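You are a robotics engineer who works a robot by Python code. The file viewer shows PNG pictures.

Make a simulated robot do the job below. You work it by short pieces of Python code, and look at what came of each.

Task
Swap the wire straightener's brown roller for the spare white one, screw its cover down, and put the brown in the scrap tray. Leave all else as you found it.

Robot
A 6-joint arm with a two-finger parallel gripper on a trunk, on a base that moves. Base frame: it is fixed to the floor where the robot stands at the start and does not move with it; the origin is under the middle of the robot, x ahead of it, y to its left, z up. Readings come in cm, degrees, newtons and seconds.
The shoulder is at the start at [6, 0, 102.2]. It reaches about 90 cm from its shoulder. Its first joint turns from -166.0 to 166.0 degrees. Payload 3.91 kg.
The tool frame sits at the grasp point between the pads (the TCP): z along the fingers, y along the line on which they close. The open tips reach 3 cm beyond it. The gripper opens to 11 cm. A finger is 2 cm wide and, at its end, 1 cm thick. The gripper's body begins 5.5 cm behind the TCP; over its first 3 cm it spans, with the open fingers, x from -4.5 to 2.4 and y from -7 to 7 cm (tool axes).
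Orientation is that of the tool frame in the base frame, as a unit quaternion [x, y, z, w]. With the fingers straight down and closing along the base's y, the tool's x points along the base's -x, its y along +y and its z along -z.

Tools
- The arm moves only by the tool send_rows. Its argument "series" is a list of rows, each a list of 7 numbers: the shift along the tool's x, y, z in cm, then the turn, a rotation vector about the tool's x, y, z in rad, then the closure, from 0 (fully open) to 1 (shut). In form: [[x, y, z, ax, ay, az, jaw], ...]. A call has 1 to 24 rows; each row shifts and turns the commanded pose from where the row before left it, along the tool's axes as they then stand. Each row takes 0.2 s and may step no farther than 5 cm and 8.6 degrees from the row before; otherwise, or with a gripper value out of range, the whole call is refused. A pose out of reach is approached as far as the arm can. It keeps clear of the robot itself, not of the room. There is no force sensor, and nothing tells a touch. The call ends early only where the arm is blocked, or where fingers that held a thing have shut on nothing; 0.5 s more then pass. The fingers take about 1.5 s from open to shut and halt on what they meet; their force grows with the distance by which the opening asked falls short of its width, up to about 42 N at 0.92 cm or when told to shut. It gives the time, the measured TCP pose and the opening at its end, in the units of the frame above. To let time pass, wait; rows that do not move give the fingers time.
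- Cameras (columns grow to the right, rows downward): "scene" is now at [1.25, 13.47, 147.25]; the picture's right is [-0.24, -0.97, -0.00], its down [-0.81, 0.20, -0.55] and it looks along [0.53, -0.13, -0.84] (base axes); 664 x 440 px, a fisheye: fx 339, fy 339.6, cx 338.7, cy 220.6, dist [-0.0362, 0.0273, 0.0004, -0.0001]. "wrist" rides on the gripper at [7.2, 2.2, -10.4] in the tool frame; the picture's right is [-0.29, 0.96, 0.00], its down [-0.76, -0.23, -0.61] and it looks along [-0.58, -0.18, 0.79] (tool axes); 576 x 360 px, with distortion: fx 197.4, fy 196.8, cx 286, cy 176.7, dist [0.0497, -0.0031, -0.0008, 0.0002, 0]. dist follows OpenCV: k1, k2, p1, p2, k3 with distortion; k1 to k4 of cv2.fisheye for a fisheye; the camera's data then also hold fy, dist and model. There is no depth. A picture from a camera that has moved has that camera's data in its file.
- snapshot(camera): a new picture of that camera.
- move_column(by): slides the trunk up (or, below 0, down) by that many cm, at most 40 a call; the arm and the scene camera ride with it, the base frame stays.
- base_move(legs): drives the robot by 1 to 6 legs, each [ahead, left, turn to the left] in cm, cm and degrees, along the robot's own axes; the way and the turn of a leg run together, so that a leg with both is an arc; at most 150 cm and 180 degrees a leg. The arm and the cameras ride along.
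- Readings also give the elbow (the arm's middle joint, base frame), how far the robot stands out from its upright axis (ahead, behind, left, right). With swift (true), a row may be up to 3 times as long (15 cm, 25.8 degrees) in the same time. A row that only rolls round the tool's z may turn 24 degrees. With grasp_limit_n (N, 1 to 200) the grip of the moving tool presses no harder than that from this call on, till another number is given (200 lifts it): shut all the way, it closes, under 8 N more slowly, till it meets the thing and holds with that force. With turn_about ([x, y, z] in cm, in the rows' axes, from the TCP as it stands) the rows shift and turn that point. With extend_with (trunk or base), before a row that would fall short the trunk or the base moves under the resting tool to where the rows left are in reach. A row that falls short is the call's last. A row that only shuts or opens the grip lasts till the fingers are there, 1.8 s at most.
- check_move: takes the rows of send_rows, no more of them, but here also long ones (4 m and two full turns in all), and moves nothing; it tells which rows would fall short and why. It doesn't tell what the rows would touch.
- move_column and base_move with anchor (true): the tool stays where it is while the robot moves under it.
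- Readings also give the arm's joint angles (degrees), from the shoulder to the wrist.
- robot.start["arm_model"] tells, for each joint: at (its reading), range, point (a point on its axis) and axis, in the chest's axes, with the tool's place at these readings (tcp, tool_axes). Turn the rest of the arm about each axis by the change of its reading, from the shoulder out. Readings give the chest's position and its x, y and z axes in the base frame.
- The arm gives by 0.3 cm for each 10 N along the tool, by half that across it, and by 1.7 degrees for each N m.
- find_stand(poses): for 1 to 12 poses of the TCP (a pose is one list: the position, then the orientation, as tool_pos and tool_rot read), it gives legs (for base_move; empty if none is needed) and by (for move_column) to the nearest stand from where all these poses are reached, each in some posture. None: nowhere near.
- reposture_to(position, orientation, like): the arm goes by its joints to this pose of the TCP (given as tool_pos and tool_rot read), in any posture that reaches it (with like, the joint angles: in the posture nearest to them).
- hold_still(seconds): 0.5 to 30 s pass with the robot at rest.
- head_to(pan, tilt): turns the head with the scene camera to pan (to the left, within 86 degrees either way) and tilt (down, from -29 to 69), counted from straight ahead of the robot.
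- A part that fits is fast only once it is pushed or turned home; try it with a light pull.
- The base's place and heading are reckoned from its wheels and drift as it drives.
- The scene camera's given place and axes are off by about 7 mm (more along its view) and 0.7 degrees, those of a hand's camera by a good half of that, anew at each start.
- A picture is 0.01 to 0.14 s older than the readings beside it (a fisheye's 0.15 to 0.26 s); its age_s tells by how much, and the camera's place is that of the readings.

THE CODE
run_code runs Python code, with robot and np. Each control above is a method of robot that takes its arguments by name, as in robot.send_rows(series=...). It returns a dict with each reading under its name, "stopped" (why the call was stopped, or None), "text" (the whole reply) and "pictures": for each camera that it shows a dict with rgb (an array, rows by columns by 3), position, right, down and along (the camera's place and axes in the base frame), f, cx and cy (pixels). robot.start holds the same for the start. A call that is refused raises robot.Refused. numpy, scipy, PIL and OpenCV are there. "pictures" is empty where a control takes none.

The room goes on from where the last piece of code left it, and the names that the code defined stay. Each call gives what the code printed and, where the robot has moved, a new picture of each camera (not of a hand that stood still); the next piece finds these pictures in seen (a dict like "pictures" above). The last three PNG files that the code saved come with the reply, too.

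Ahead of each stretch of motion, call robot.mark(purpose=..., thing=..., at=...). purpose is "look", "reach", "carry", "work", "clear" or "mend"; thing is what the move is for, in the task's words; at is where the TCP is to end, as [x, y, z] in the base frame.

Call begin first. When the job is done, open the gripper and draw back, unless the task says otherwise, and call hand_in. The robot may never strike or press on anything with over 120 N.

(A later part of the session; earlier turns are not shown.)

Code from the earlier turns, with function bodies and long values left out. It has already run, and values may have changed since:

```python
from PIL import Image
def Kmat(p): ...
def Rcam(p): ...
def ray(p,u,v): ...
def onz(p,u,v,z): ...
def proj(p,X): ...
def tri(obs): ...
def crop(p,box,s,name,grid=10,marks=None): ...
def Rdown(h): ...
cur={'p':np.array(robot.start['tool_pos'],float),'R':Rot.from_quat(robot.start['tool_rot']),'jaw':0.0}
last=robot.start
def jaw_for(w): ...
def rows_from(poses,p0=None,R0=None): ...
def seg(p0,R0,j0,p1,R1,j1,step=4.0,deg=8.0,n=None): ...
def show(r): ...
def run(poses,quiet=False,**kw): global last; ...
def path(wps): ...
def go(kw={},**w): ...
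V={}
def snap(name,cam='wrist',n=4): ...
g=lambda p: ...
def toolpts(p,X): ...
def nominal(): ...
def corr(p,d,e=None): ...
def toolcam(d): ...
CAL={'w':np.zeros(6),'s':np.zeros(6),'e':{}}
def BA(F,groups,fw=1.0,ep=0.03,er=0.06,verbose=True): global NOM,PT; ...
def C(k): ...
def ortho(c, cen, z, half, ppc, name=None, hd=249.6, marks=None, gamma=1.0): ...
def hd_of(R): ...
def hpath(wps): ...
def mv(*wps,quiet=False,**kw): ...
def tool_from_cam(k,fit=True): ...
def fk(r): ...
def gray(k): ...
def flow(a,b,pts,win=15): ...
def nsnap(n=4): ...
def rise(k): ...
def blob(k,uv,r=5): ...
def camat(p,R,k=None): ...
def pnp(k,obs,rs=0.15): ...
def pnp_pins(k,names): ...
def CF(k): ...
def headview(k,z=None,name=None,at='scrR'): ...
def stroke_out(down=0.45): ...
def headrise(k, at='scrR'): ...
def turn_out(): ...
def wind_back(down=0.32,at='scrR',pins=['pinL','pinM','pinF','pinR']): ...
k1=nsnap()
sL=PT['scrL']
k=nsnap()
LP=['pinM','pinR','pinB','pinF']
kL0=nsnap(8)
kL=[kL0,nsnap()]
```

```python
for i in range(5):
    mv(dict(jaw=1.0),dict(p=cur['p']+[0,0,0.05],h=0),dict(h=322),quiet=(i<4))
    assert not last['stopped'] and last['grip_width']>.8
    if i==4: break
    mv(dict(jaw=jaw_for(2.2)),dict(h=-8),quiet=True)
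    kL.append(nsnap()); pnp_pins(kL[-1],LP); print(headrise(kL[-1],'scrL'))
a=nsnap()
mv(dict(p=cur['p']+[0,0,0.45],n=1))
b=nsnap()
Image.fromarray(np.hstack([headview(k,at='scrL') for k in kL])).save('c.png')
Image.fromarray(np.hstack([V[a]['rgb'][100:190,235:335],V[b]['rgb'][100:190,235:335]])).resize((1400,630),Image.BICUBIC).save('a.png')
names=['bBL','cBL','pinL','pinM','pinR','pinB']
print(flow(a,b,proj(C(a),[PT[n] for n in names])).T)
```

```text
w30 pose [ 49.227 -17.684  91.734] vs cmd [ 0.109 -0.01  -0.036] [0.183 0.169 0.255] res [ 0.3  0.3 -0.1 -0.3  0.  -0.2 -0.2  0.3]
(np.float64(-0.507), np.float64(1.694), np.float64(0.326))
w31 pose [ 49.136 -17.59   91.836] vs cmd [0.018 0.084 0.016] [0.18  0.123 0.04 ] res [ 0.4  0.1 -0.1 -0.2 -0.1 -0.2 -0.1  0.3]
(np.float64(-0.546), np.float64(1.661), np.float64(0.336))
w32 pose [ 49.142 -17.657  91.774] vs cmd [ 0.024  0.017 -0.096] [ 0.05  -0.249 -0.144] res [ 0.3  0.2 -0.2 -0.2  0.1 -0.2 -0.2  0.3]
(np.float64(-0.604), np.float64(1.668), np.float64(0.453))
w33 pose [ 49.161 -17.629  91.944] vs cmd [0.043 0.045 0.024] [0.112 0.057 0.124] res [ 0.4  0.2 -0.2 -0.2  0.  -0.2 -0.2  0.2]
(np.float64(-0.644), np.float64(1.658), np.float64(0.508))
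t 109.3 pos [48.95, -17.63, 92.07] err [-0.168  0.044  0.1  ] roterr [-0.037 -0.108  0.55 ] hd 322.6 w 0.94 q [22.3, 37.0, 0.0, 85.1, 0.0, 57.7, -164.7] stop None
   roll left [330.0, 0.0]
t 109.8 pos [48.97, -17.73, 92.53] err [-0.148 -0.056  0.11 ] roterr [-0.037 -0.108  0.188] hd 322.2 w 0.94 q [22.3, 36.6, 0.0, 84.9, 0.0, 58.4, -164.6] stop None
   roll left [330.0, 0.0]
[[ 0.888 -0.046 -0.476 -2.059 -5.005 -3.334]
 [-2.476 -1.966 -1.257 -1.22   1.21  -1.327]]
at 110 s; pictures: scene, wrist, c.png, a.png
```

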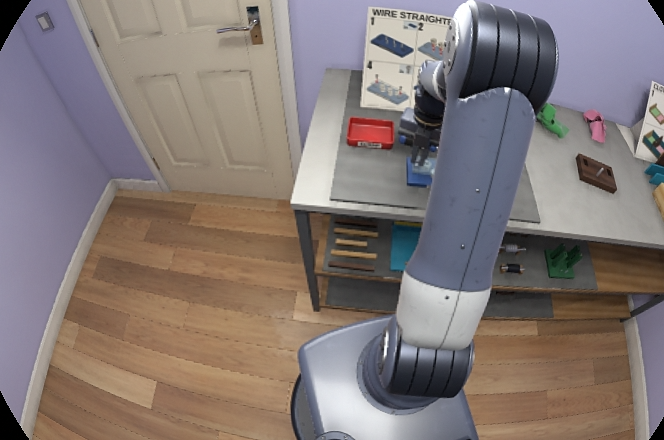

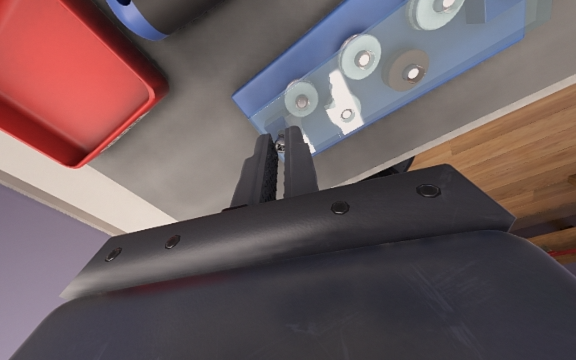

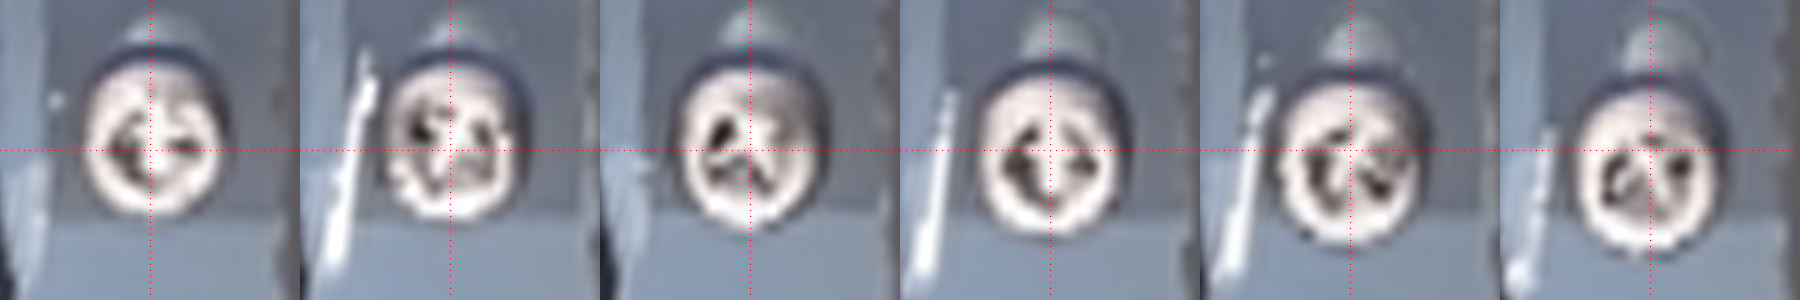

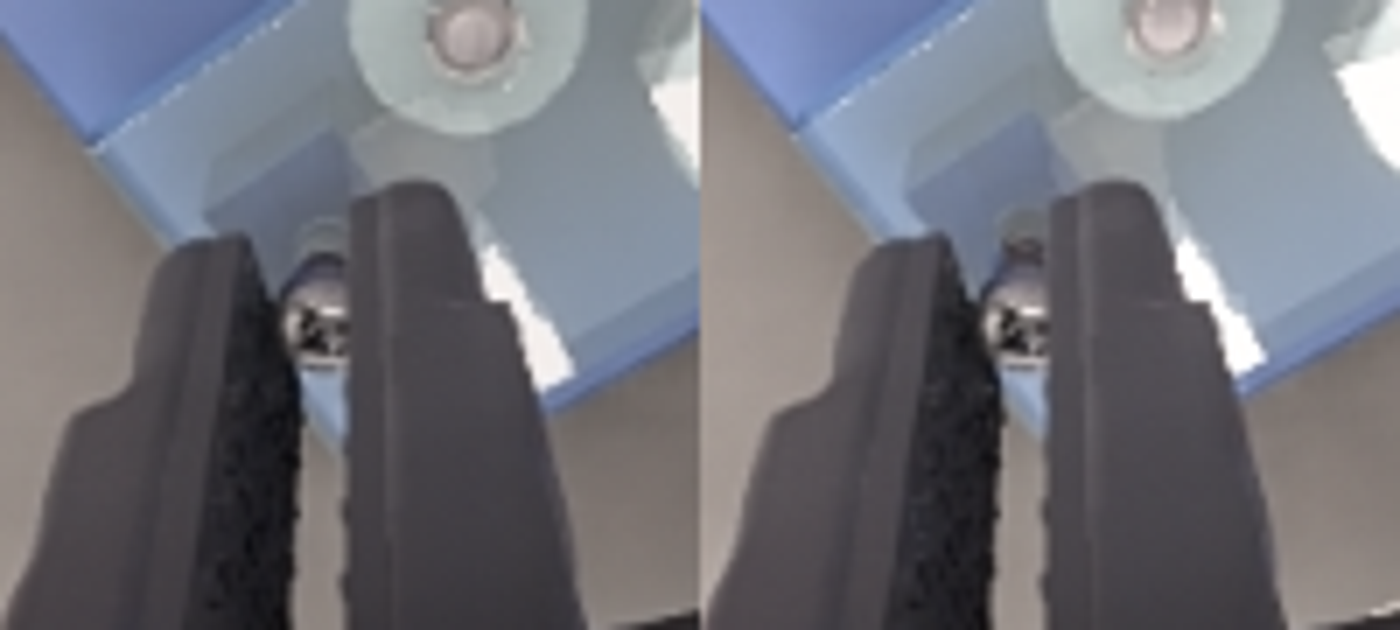

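```python
robot.mark(purpose='clear',thing="left cover screw (left loose in the cover's hole)",at=[float(cur['p'][0]),float(cur['p'][1]),93.6])
mv(dict(p=cur['p']+[0,0,-0.4],n=1),dict(jaw=jaw_for(2.4)),dict(p=[cur['p'][0],cur['p'][1],93.6],n=2),quiet=True)
mid=(PT['scrR']+PT['scrL'])/2; d=PT['scrR']-PT['scrL']; HD=np.degrees(np.arctan2(d[1],d[0]))%360; print(mid,HD)
robot.mark(purpose='reach',thing="cover",at=[float(mid[0]),float(mid[1]),90.85])
mv(dict(p=[mid[0],mid[1],93.2],h=HD,jaw=jaw_for(6.8)))
kc0=nsnap(8); pnp_pins(kc0,['pinR','pinB','pinM']);
crop(V[kc0],(180,0,400,200),5,'b.png',marks=proj(CF(kc0),list(PT.values())))
ortho(CF(kc0),mid,88.25,(10,5),70,'a.png');
```

```text
[ 46.658 -24.185  88.936] 249.60250092867597
t 113.3 pos [46.63, -24.19, 93.32] err [-0.028 -0.005  0.12 ] roterr [0.029 0.159 0.034] hd 249.6 w 6.8 q [30.8, 37.0, 0.0, 82.6, -0.1, 60.4, -100.5] stop None
   roll left [270.0, -70.0]
w36 pose [ 46.586 -24.139  93.315] vs cmd [-0.072  0.046  0.115] [0.015 0.117 0.073] res [ 0.1 -0.1  0.1  0.1 -0.2  0. ]
at 113 s; pictures: scene, wrist, b.png, a.png
```

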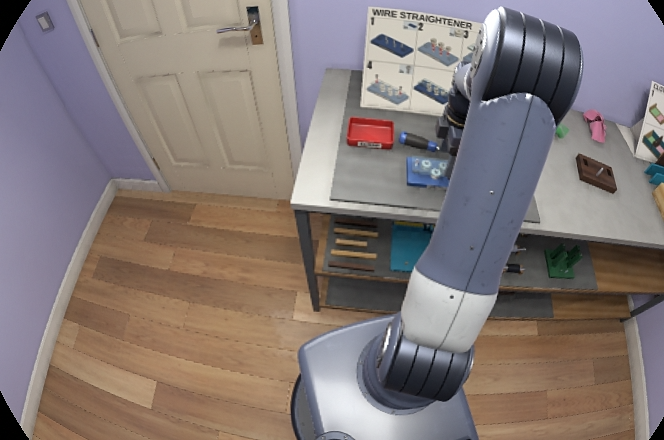

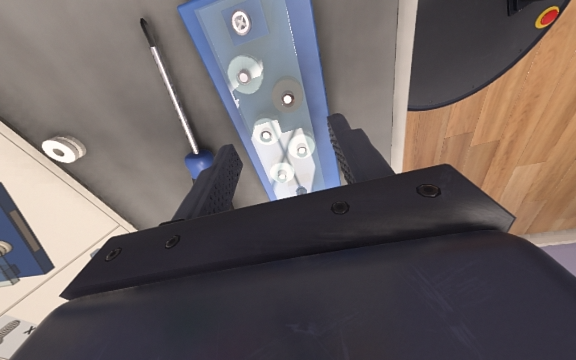

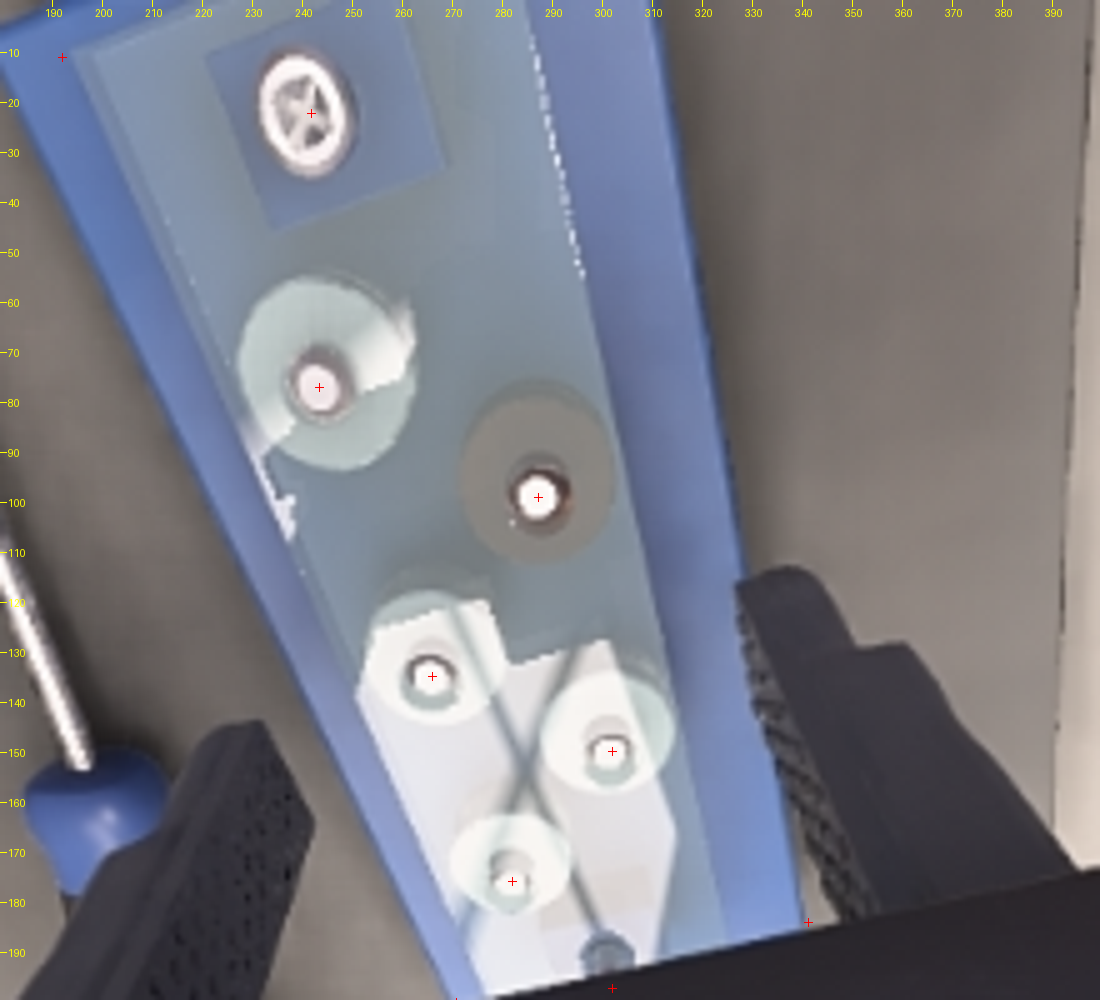

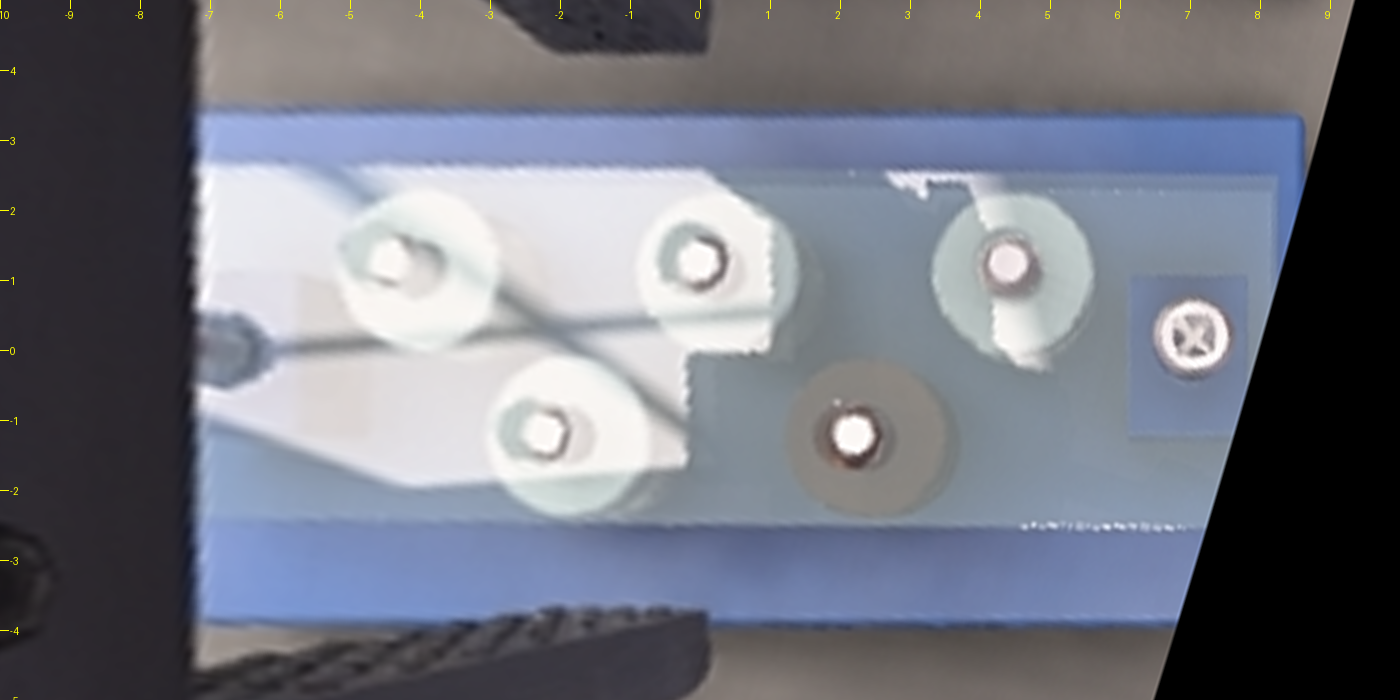

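```python
COV=np.array([mid[0]+.04,mid[1]-.03,90.76])
mv(dict(p=COV,n=3))
kc1=nsnap(8); pnp_pins(kc1,['pinR','pinB']);
mv(dict(jaw=1.0),grasp_limit_n=20)
kc2=nsnap(8); pnp_pins(kc2,['pinR','pinB']);
robot.mark(purpose='carry',thing="cover (onto the wooden block)",at=[46.66,-44.54,88.8])
mv(dict(p=COV+[0,0,0.9],n=3))
kc3=nsnap(8); pnp_pins(kc3,['pinR','pinB']);
crop(V[kc2],(170,0,390,200),5,'a.png',marks=proj(CF(kc2),list(PT.values())))
crop(V[kc3],(170,0,390,200),5,'b.png',marks=proj(C(kc3),list(PT.values())))
crop(snap('sc','scene'),(395,140,470,200),12,'c.png')
```

```text
t 114.2 pos [46.63, -24.16, 90.72] err [-0.068  0.055 -0.04 ] roterr [-0.037  0.254  0.353] hd 250.0 w 6.8 q [30.7, 39.4, 0.0, 83.8, -0.1, 57.0, -100.7] stop None
   roll left [270.0, -70.0]
w37 pose [ 46.58  -24.165  90.771] vs cmd [-0.119  0.05   0.011] [0.035 0.219 0.383] res [ 0.1 -0.2 -0.1  0.2]
t 115.8 pos [46.59, -24.14, 90.77] err [-0.108  0.075  0.01 ] roterr [0.    0.    0.607] hd 250.2 w 4.93 q [30.8, 39.1, 0.0, 84.1, 0.0, 56.6, -100.9] stop None
   roll left [270.0, -70.0]
w38 pose [ 46.552 -24.146  90.821] vs cmd [-0.147  0.069  0.061] [-0.006 -0.101  0.52 ] res [ 0.1 -0.2 -0.1  0.3]
t 116.9 pos [46.73, -24.27, 91.73] err [ 0.032 -0.055  0.07 ] roterr [-0.094 -0.065  0.447] hd 250.0 w 4.93 q [30.7, 38.4, 0.0, 83.5, 0.0, 58.0, -100.7] stop None
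   roll left [270.0, -70.0]
w39 pose [ 46.636 -24.166  91.614] vs cmd [-0.063  0.049 -0.046] [-0.022 -0.06   0.309] res [ 0.3 -0.5 -0.3  0.6]
at 117 s; pictures: scene, wrist, a.png, b.png, c.png
```

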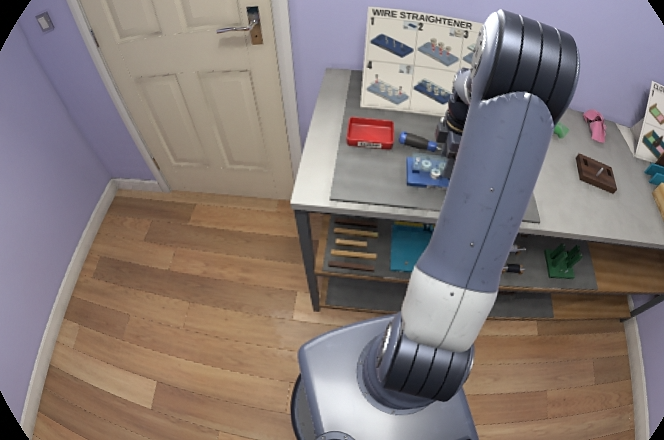

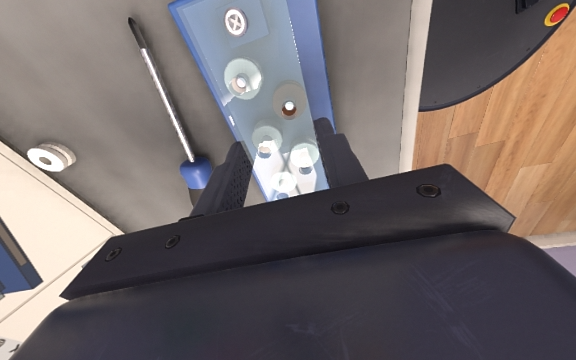

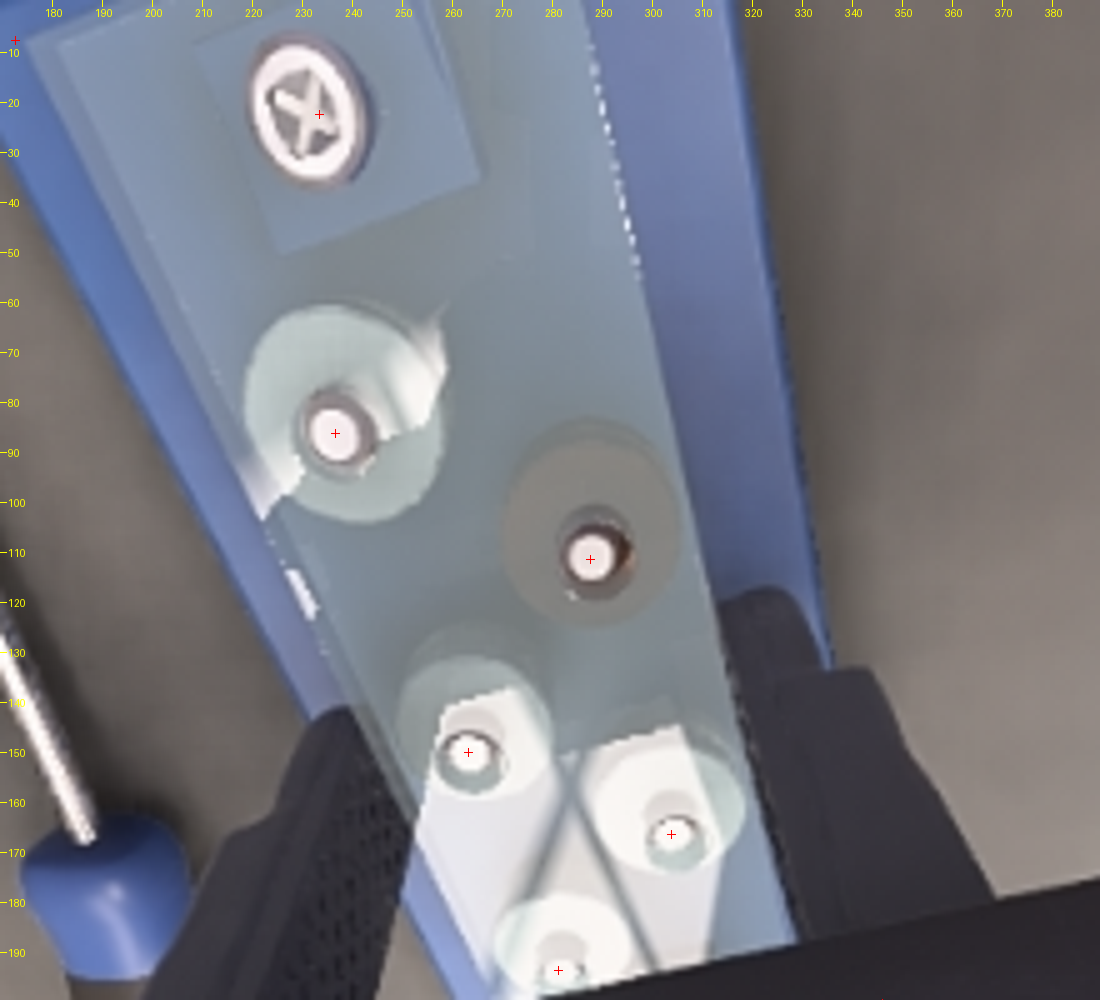

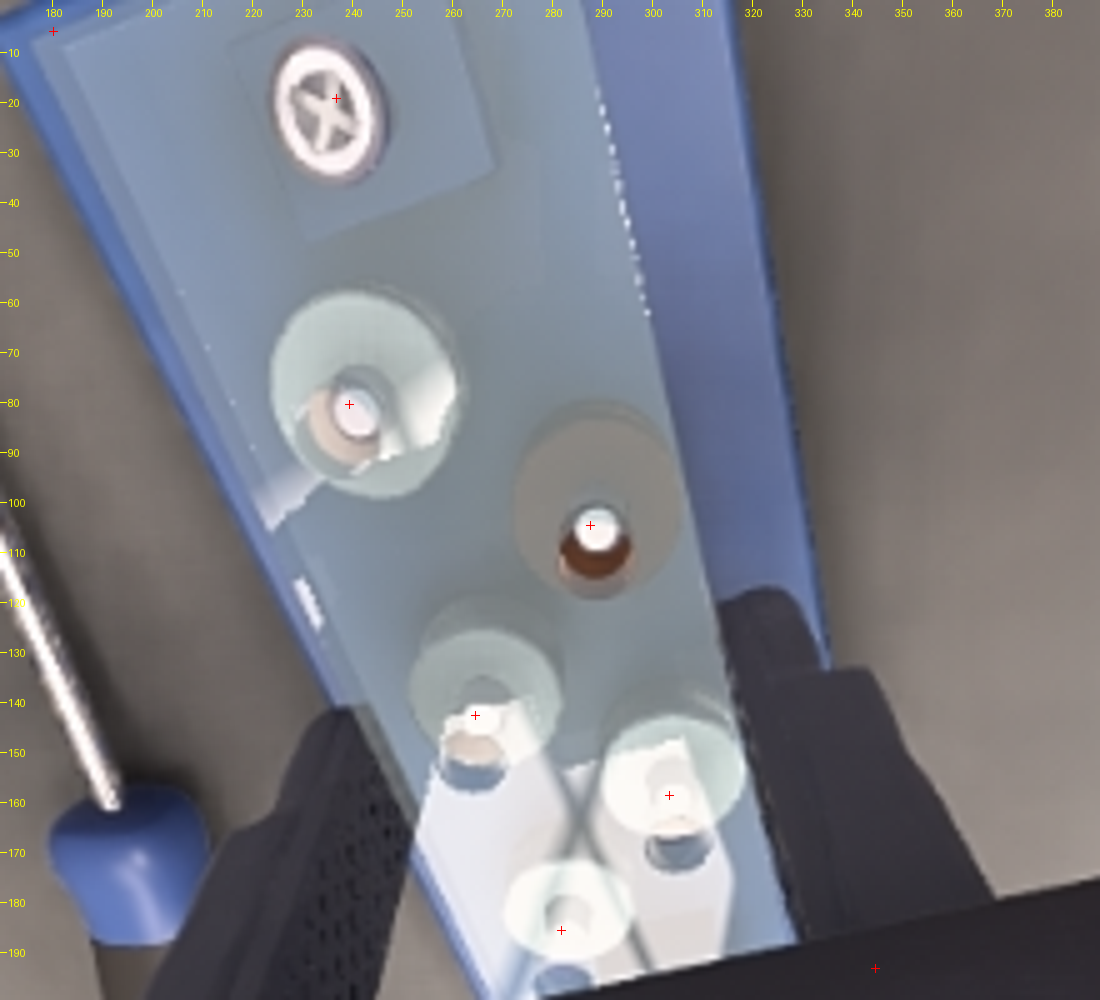

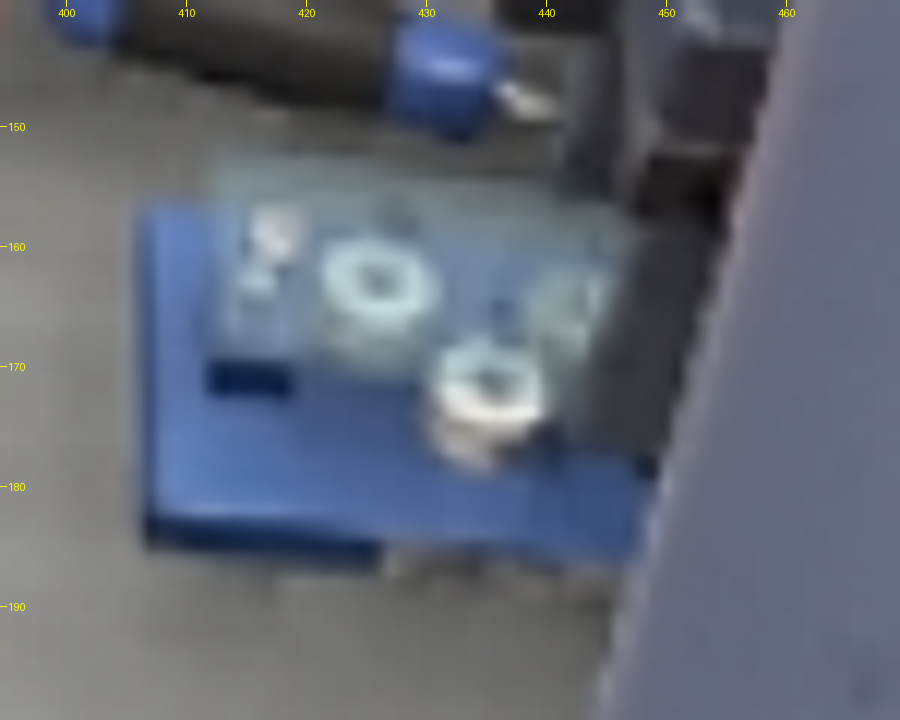

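```python
BLK=(PT['hole1']+PT['hole2'])/2
mv(dict(p=COV+[0,0,1.8],n=2),dict(p=COV+[0,0,3.3],n=1),dict(p=[BLK[0],BLK[1]+2,93.6],step=3),dict(p=[BLK[0],BLK[1],92],n=1),dict(p=[BLK[0],BLK[1],90.0],n=2))
kb=nsnap(8)
crop(V[kb],(170,0,390,200),5,'b.png',marks=proj(C(kb),[PT[n] for n in ['hole1','hole2','kFL','kBL','kBR','kFR']]))
ortho(C(kb),BLK,BLK[2],(10,5),60,'a.png');
crop(snap('sc2','scene'),(395,120,535,200),8,'c.png')
```

```text
t 120.3 pos [46.7, -44.66, 90.0] err [ 0.035 -0.121  0.   ] roterr [0.    0.    0.447] hd 250.0 w 4.93 q [47.7, 58.0, 0.0, 50.3, 0.0, 71.5, -117.7] stop None
   roll left [290.0, -50.0]
at 120 s; pictures: scene, wrist, b.png, a.png, c.png
```

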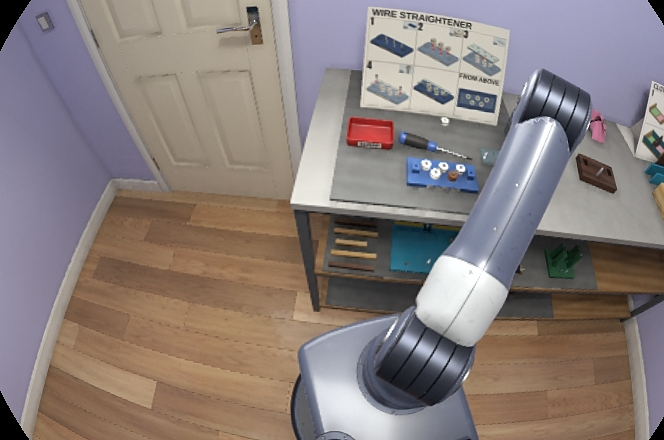

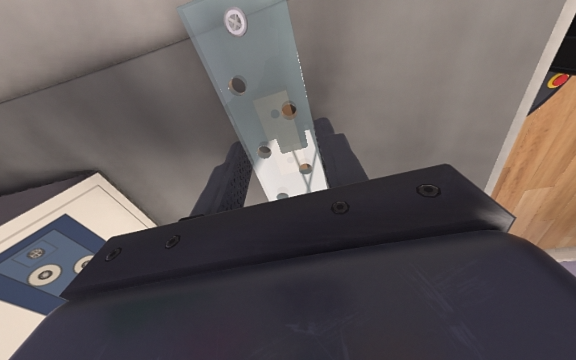

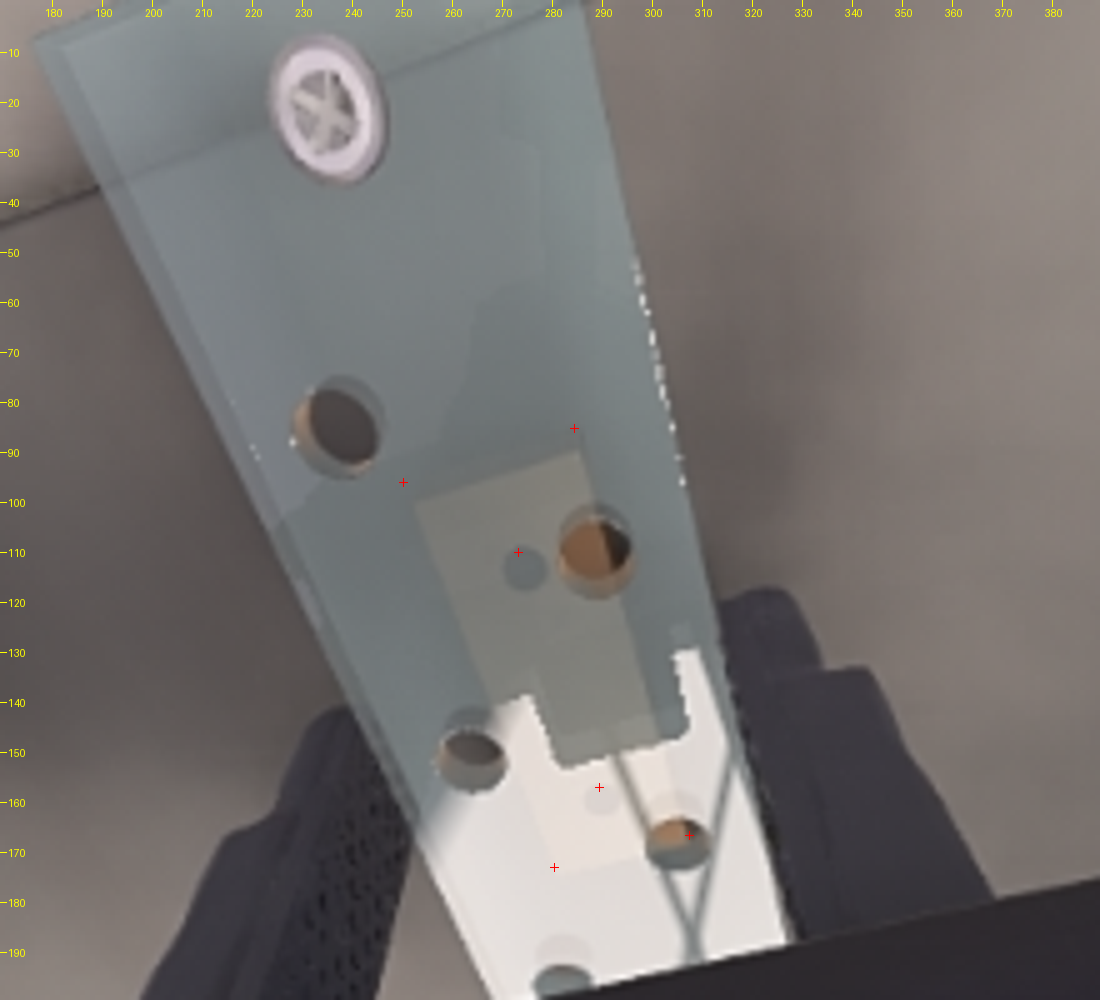

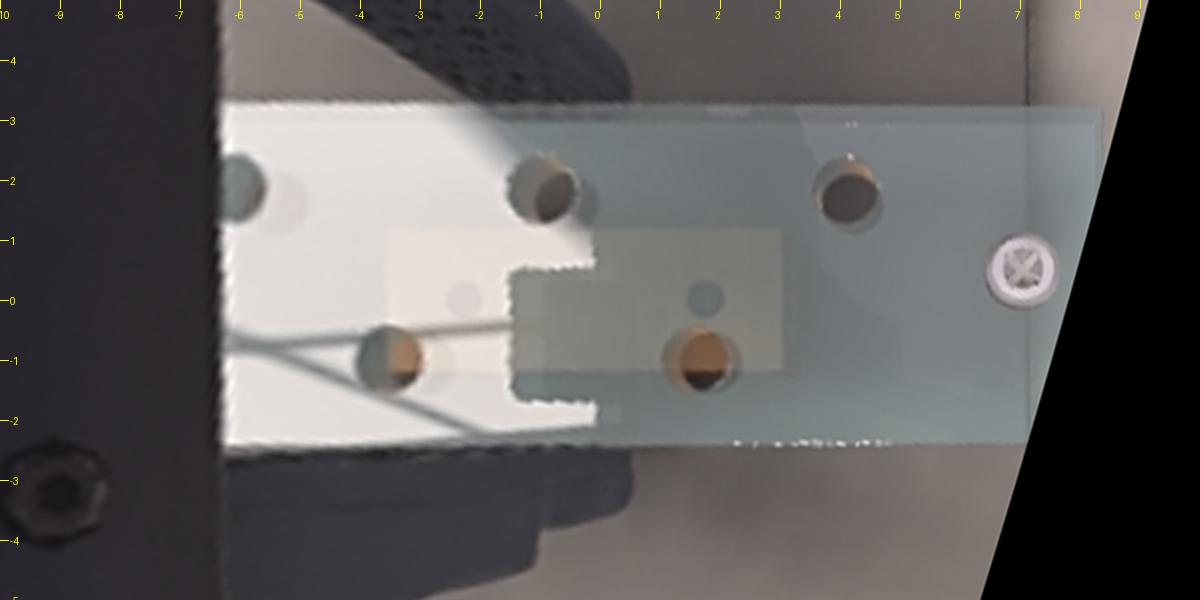

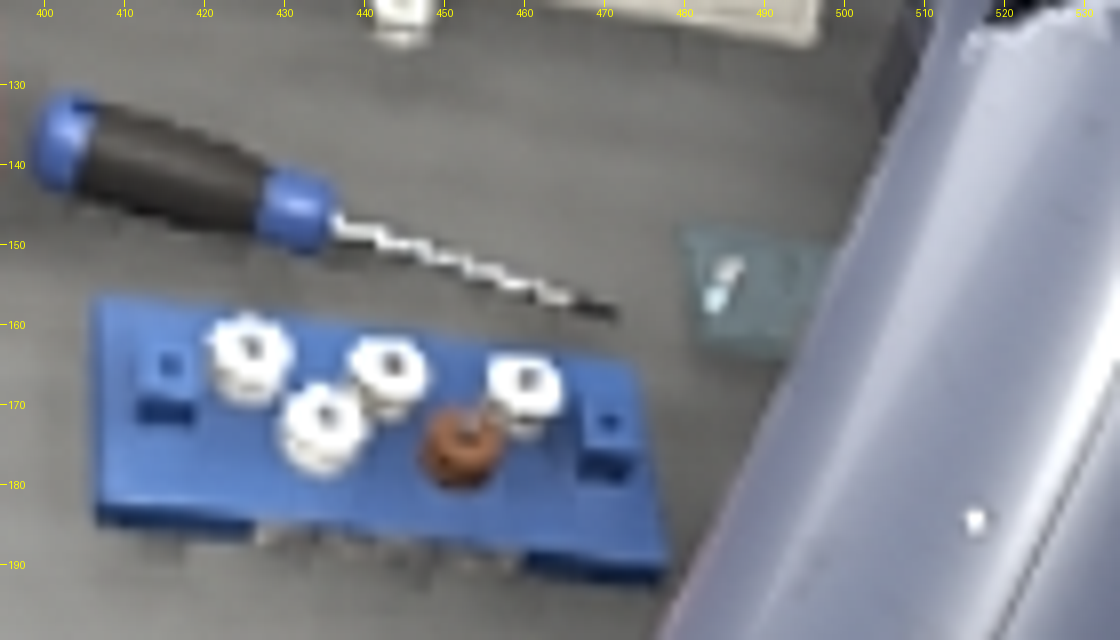

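```python
mv(dict(p=[BLK[0],BLK[1],88.78],n=3))
kb1=nsnap(8); COVB=cur['p'].copy()
robot.mark(purpose='clear',thing="cover",at=[float(BLK[0]),float(BLK[1]),93.5])
mv(dict(jaw=jaw_for(6.5)))
kb2=nsnap(8)
crop(V[kb1],(170,0,390,200),4,'a.png');crop(V[kb2],(170,0,390,200),4,'b.png')
print(flow(kb1,kb2,[(235,21),(236,86),(288,111),(263,152),(98,172)],21).T)
print(flow(kb,kb1,[(235,21),(236,86),(288,111),(263,152)],21).T)
```

```text
t 121.2 pos [46.68, -44.44, 89.14] err [0.015 0.099 0.36 ] roterr [-0.319  0.057  0.288] hd 249.9 w 4.93 q [47.5, 58.6, 0.0, 50.9, -0.2, 70.3, -117.3] stop None
   roll left [290.0, -50.0]
t 121.8 pos [46.63, -44.55, 88.93] err [-0.035 -0.011  0.15 ] roterr [0.254 0.037 0.034] hd 249.6 w 6.55 q [47.6, 58.9, 0.0, 50.9, 0.1, 70.4, -117.5] stop None
   roll left [290.0, -50.0]
[[-2.699 -2.033 -0.548 -1.286 -3.035]
 [-0.604  0.873  1.51   1.65   3.902]]
[[-0.04  -0.088 -0.611 -0.309]
 [ 0.043 -0.03   0.033  0.102]]
at 122 s; pictures: scene, wrist, a.png, b.png
```

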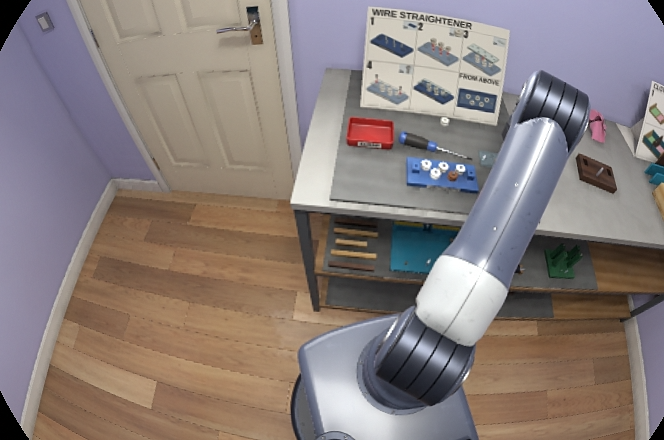

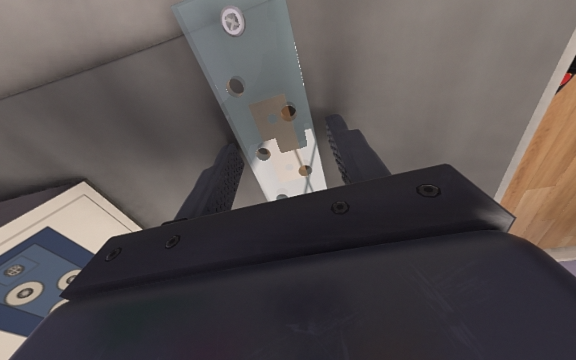

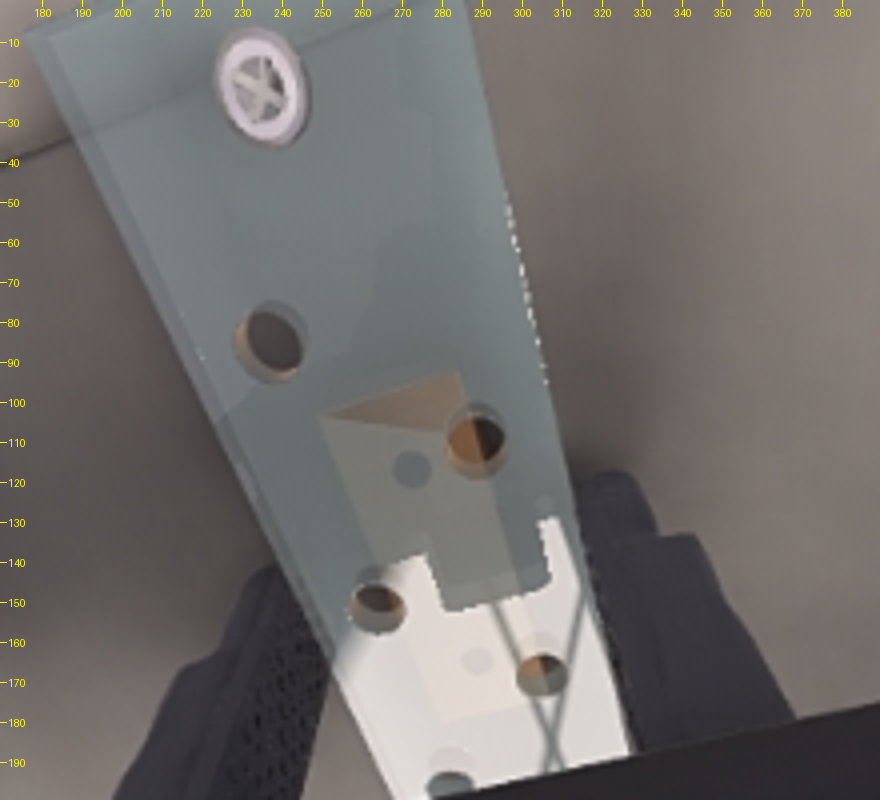

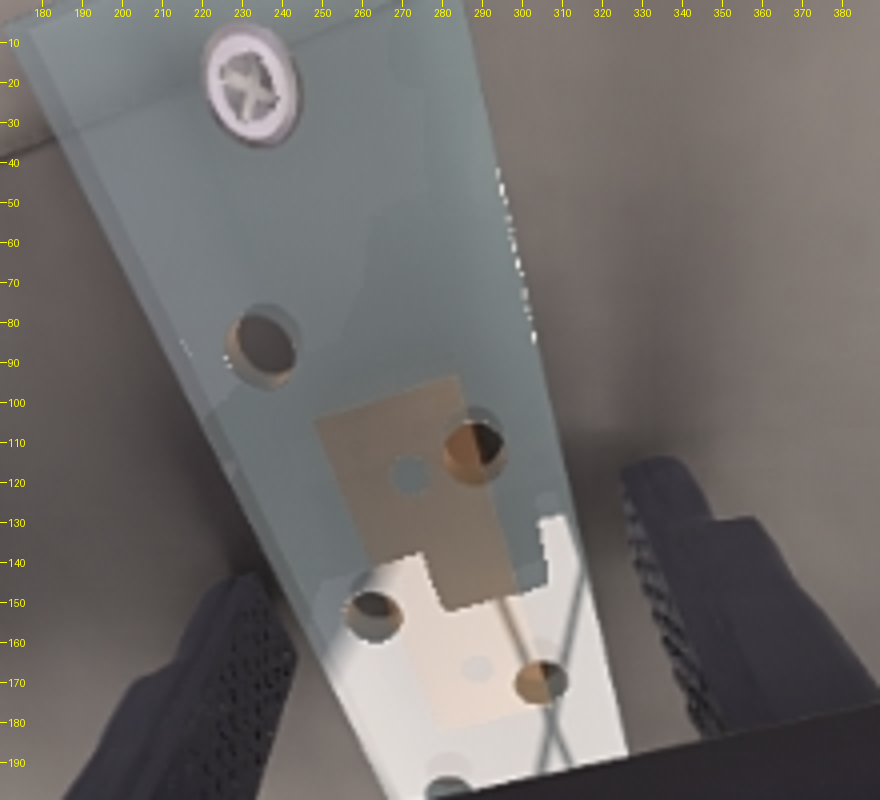

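```python
pB=PT['pinB']; HR=HD-90
mv(dict(p=[BLK[0],BLK[1],91.0],n=1),dict(p=[BLK[0]-.2,BLK[1]+1.5,93.3],n=1),quiet=True)
robot.mark(purpose='reach',thing="brown roller",at=[float(pB[0]),float(pB[1]),89.5])
mv(dict(p=[pB[0],pB[1],92.4],h=HR,jaw=jaw_for(3.2)))
k=nsnap(8); kr0=k
crop(V[k],(160,70,420,210),5,'a.png',marks=proj(C(k),list(PT.values())))
ortho(C(k),mid,87.7,(10,5),70,'b.png');
```

```text
t 125.8 pos [44.73, -25.79, 92.65] err [-0.029  0.025  0.25 ] roterr [-0.093  0.133  0.587] hd 160.2 w 3.33 q [33.6, 36.6, 0.0, 84.8, -0.2, 58.5, -13.6] stop None
   roll left [180.0, -160.0]
at 126 s; pictures: scene, wrist, a.png, b.png
```

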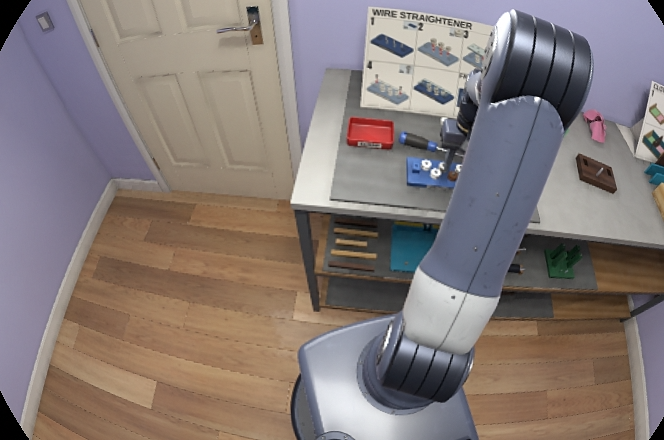

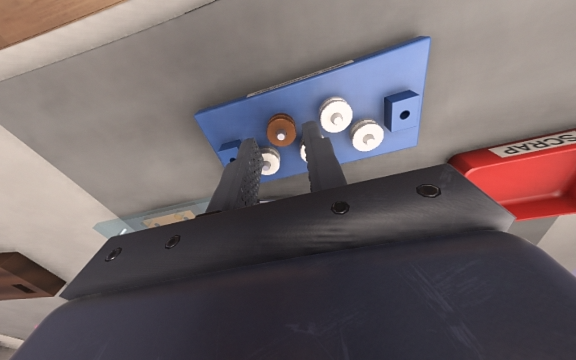

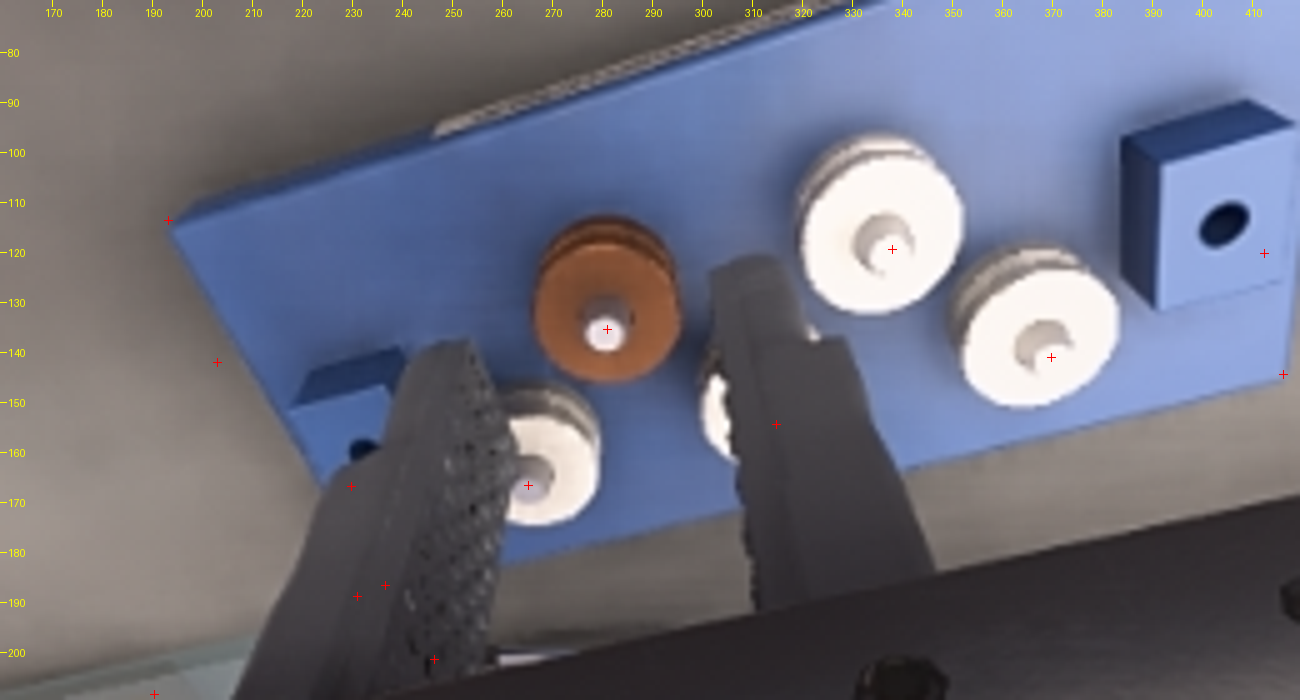

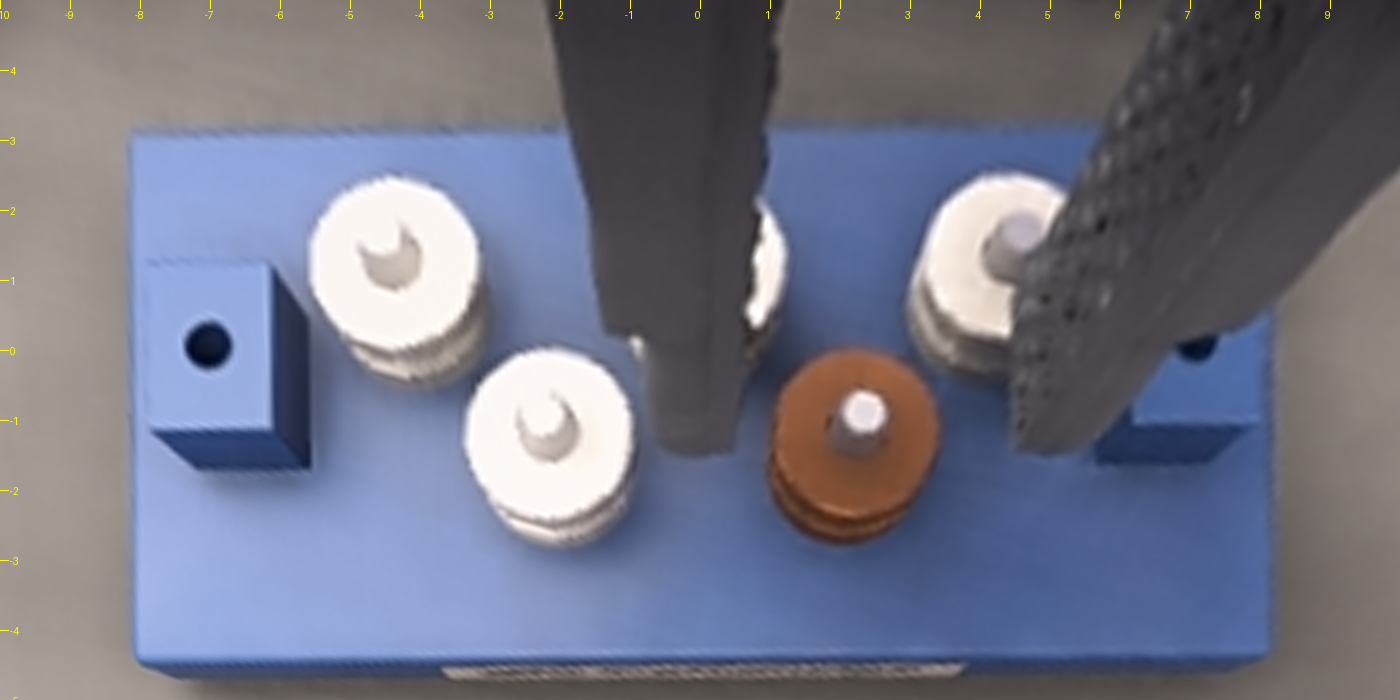

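```python
TC=toolcam(CAL['w'])
p,R=pnp(k,[('pinB',*blob(k,(280.5,136.3),4.5)),('pinF',337.3,120.2),('pinR',265.3,167.3),('bFR',193,115),('bBL',416,145.5)])
print(R.inv().apply(pB-p), blob(k,(280.5,136.3),4.5))
ROL=np.array([pB[0],pB[1],89.45]); ROL[:2]+=0.6*(cur['p']-p)[:2]
mv(dict(p=ROL,n=4))
kr1=nsnap(8)
mv(dict(jaw=1.0),grasp_limit_n=15)
kr2=nsnap(8)
crop(V[kr1],(230,100,370,190),8,'a.png',marks=proj(C(kr1),list(PT.values())))
crop(V[kr2],(230,100,370,190),8,'b.png',marks=proj(C(kr2),list(PT.values())))
crop(V[kc0],(0,105,150,250),7,'c.png',marks=proj(CF(kc0),[PT['white']]))
```

```text
Traceback (most recent call last):
  File "code40", line 3, in <module>
    p,R=pnp(k,[('pinB',*blob(k,(280.5,136.3),4.5)),('pinF',337.3,120.2),('pinR',265.3,167.3),('bFR',193,115),('bBL',416,145.5)])
                        ~~~~^^^^^^^^^^^^^^^^^^^^^
  File "code22", line 6, in blob
    U,Vv=np.meshgrid(np.arange(int(u)-r-1,int(u)+r+3),np.arange(int(v)-r-1,int(v)+r+3)); m=(U-u)**2+(Vv-v)**2<=r*r; a=s[Vv,U]
                                                                                                                      ~^^^^^^
IndexError: arrays used as indices must be of integer (or boolean) type
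at 126 s; pictures: none, as the robot has not moved
```

```python
p,R=pnp(k,[('pinB',280.4,136.2),('pinF',337.3,120.2),('pinR',265.3,167.3),('bFR',193,115),('bBL',416,145.5)])
print(R.inv().apply(pB-p))
ROL=np.array([pB[0],pB[1],89.45]); ROL[:2]+=0.6*(cur['p']-p)[:2]; print(ROL)
assert np.linalg.norm(ROL[:2]-pB[:2])<.2
mv(dict(p=ROL,n=4))
kr1=nsnap(8)
mv(dict(jaw=1.0),grasp_limit_n=15)
kr2=nsnap(8)
crop(V[kr1],(230,100,370,190),8,'a.png',marks=proj(C(kr1),list(PT.values())))
crop(V[kr2],(230,100,370,190),8,'b.png',marks=proj(C(kr2),list(PT.values())))
crop(V[kc0],(0,105,150,250),7,'c.png',marks=proj(CF(kc0),[PT['white']]))
```

```text
w43 pose [ 44.668 -25.646  92.618] vs cmd [-0.091  0.169  0.218] [-0.216  0.142  0.403] res [ 0.3  0.1  0.2  0.2 -0.4  0.2  0.  -0.3 -0.2 -0.3]
[-0.147 -0.108  4.377]
[ 44.814 -25.916  89.45 ]
t 127.0 pos [44.76, -26.14, 89.46] err [-0.054 -0.224  0.01 ] roterr [-0.072  0.246  0.587] hd 160.2 w 3.33 q [33.7, 39.9, 0.0, 85.7, -0.2, 54.5, -13.7] stop None
   roll left [180.0, -160.0]
t 128.3 pos [44.74, -26.12, 89.47] err [-0.074 -0.204  0.02 ] roterr [-0.153 -0.205  0.587] hd 160.2 w 2.36 q [33.8, 39.7, 0.0, 86.0, -0.1, 54.0, -13.8] stop None
   roll left [180.0, -160.0]
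at 128 s; pictures: scene, wrist, a.png, b.png, c.png
```

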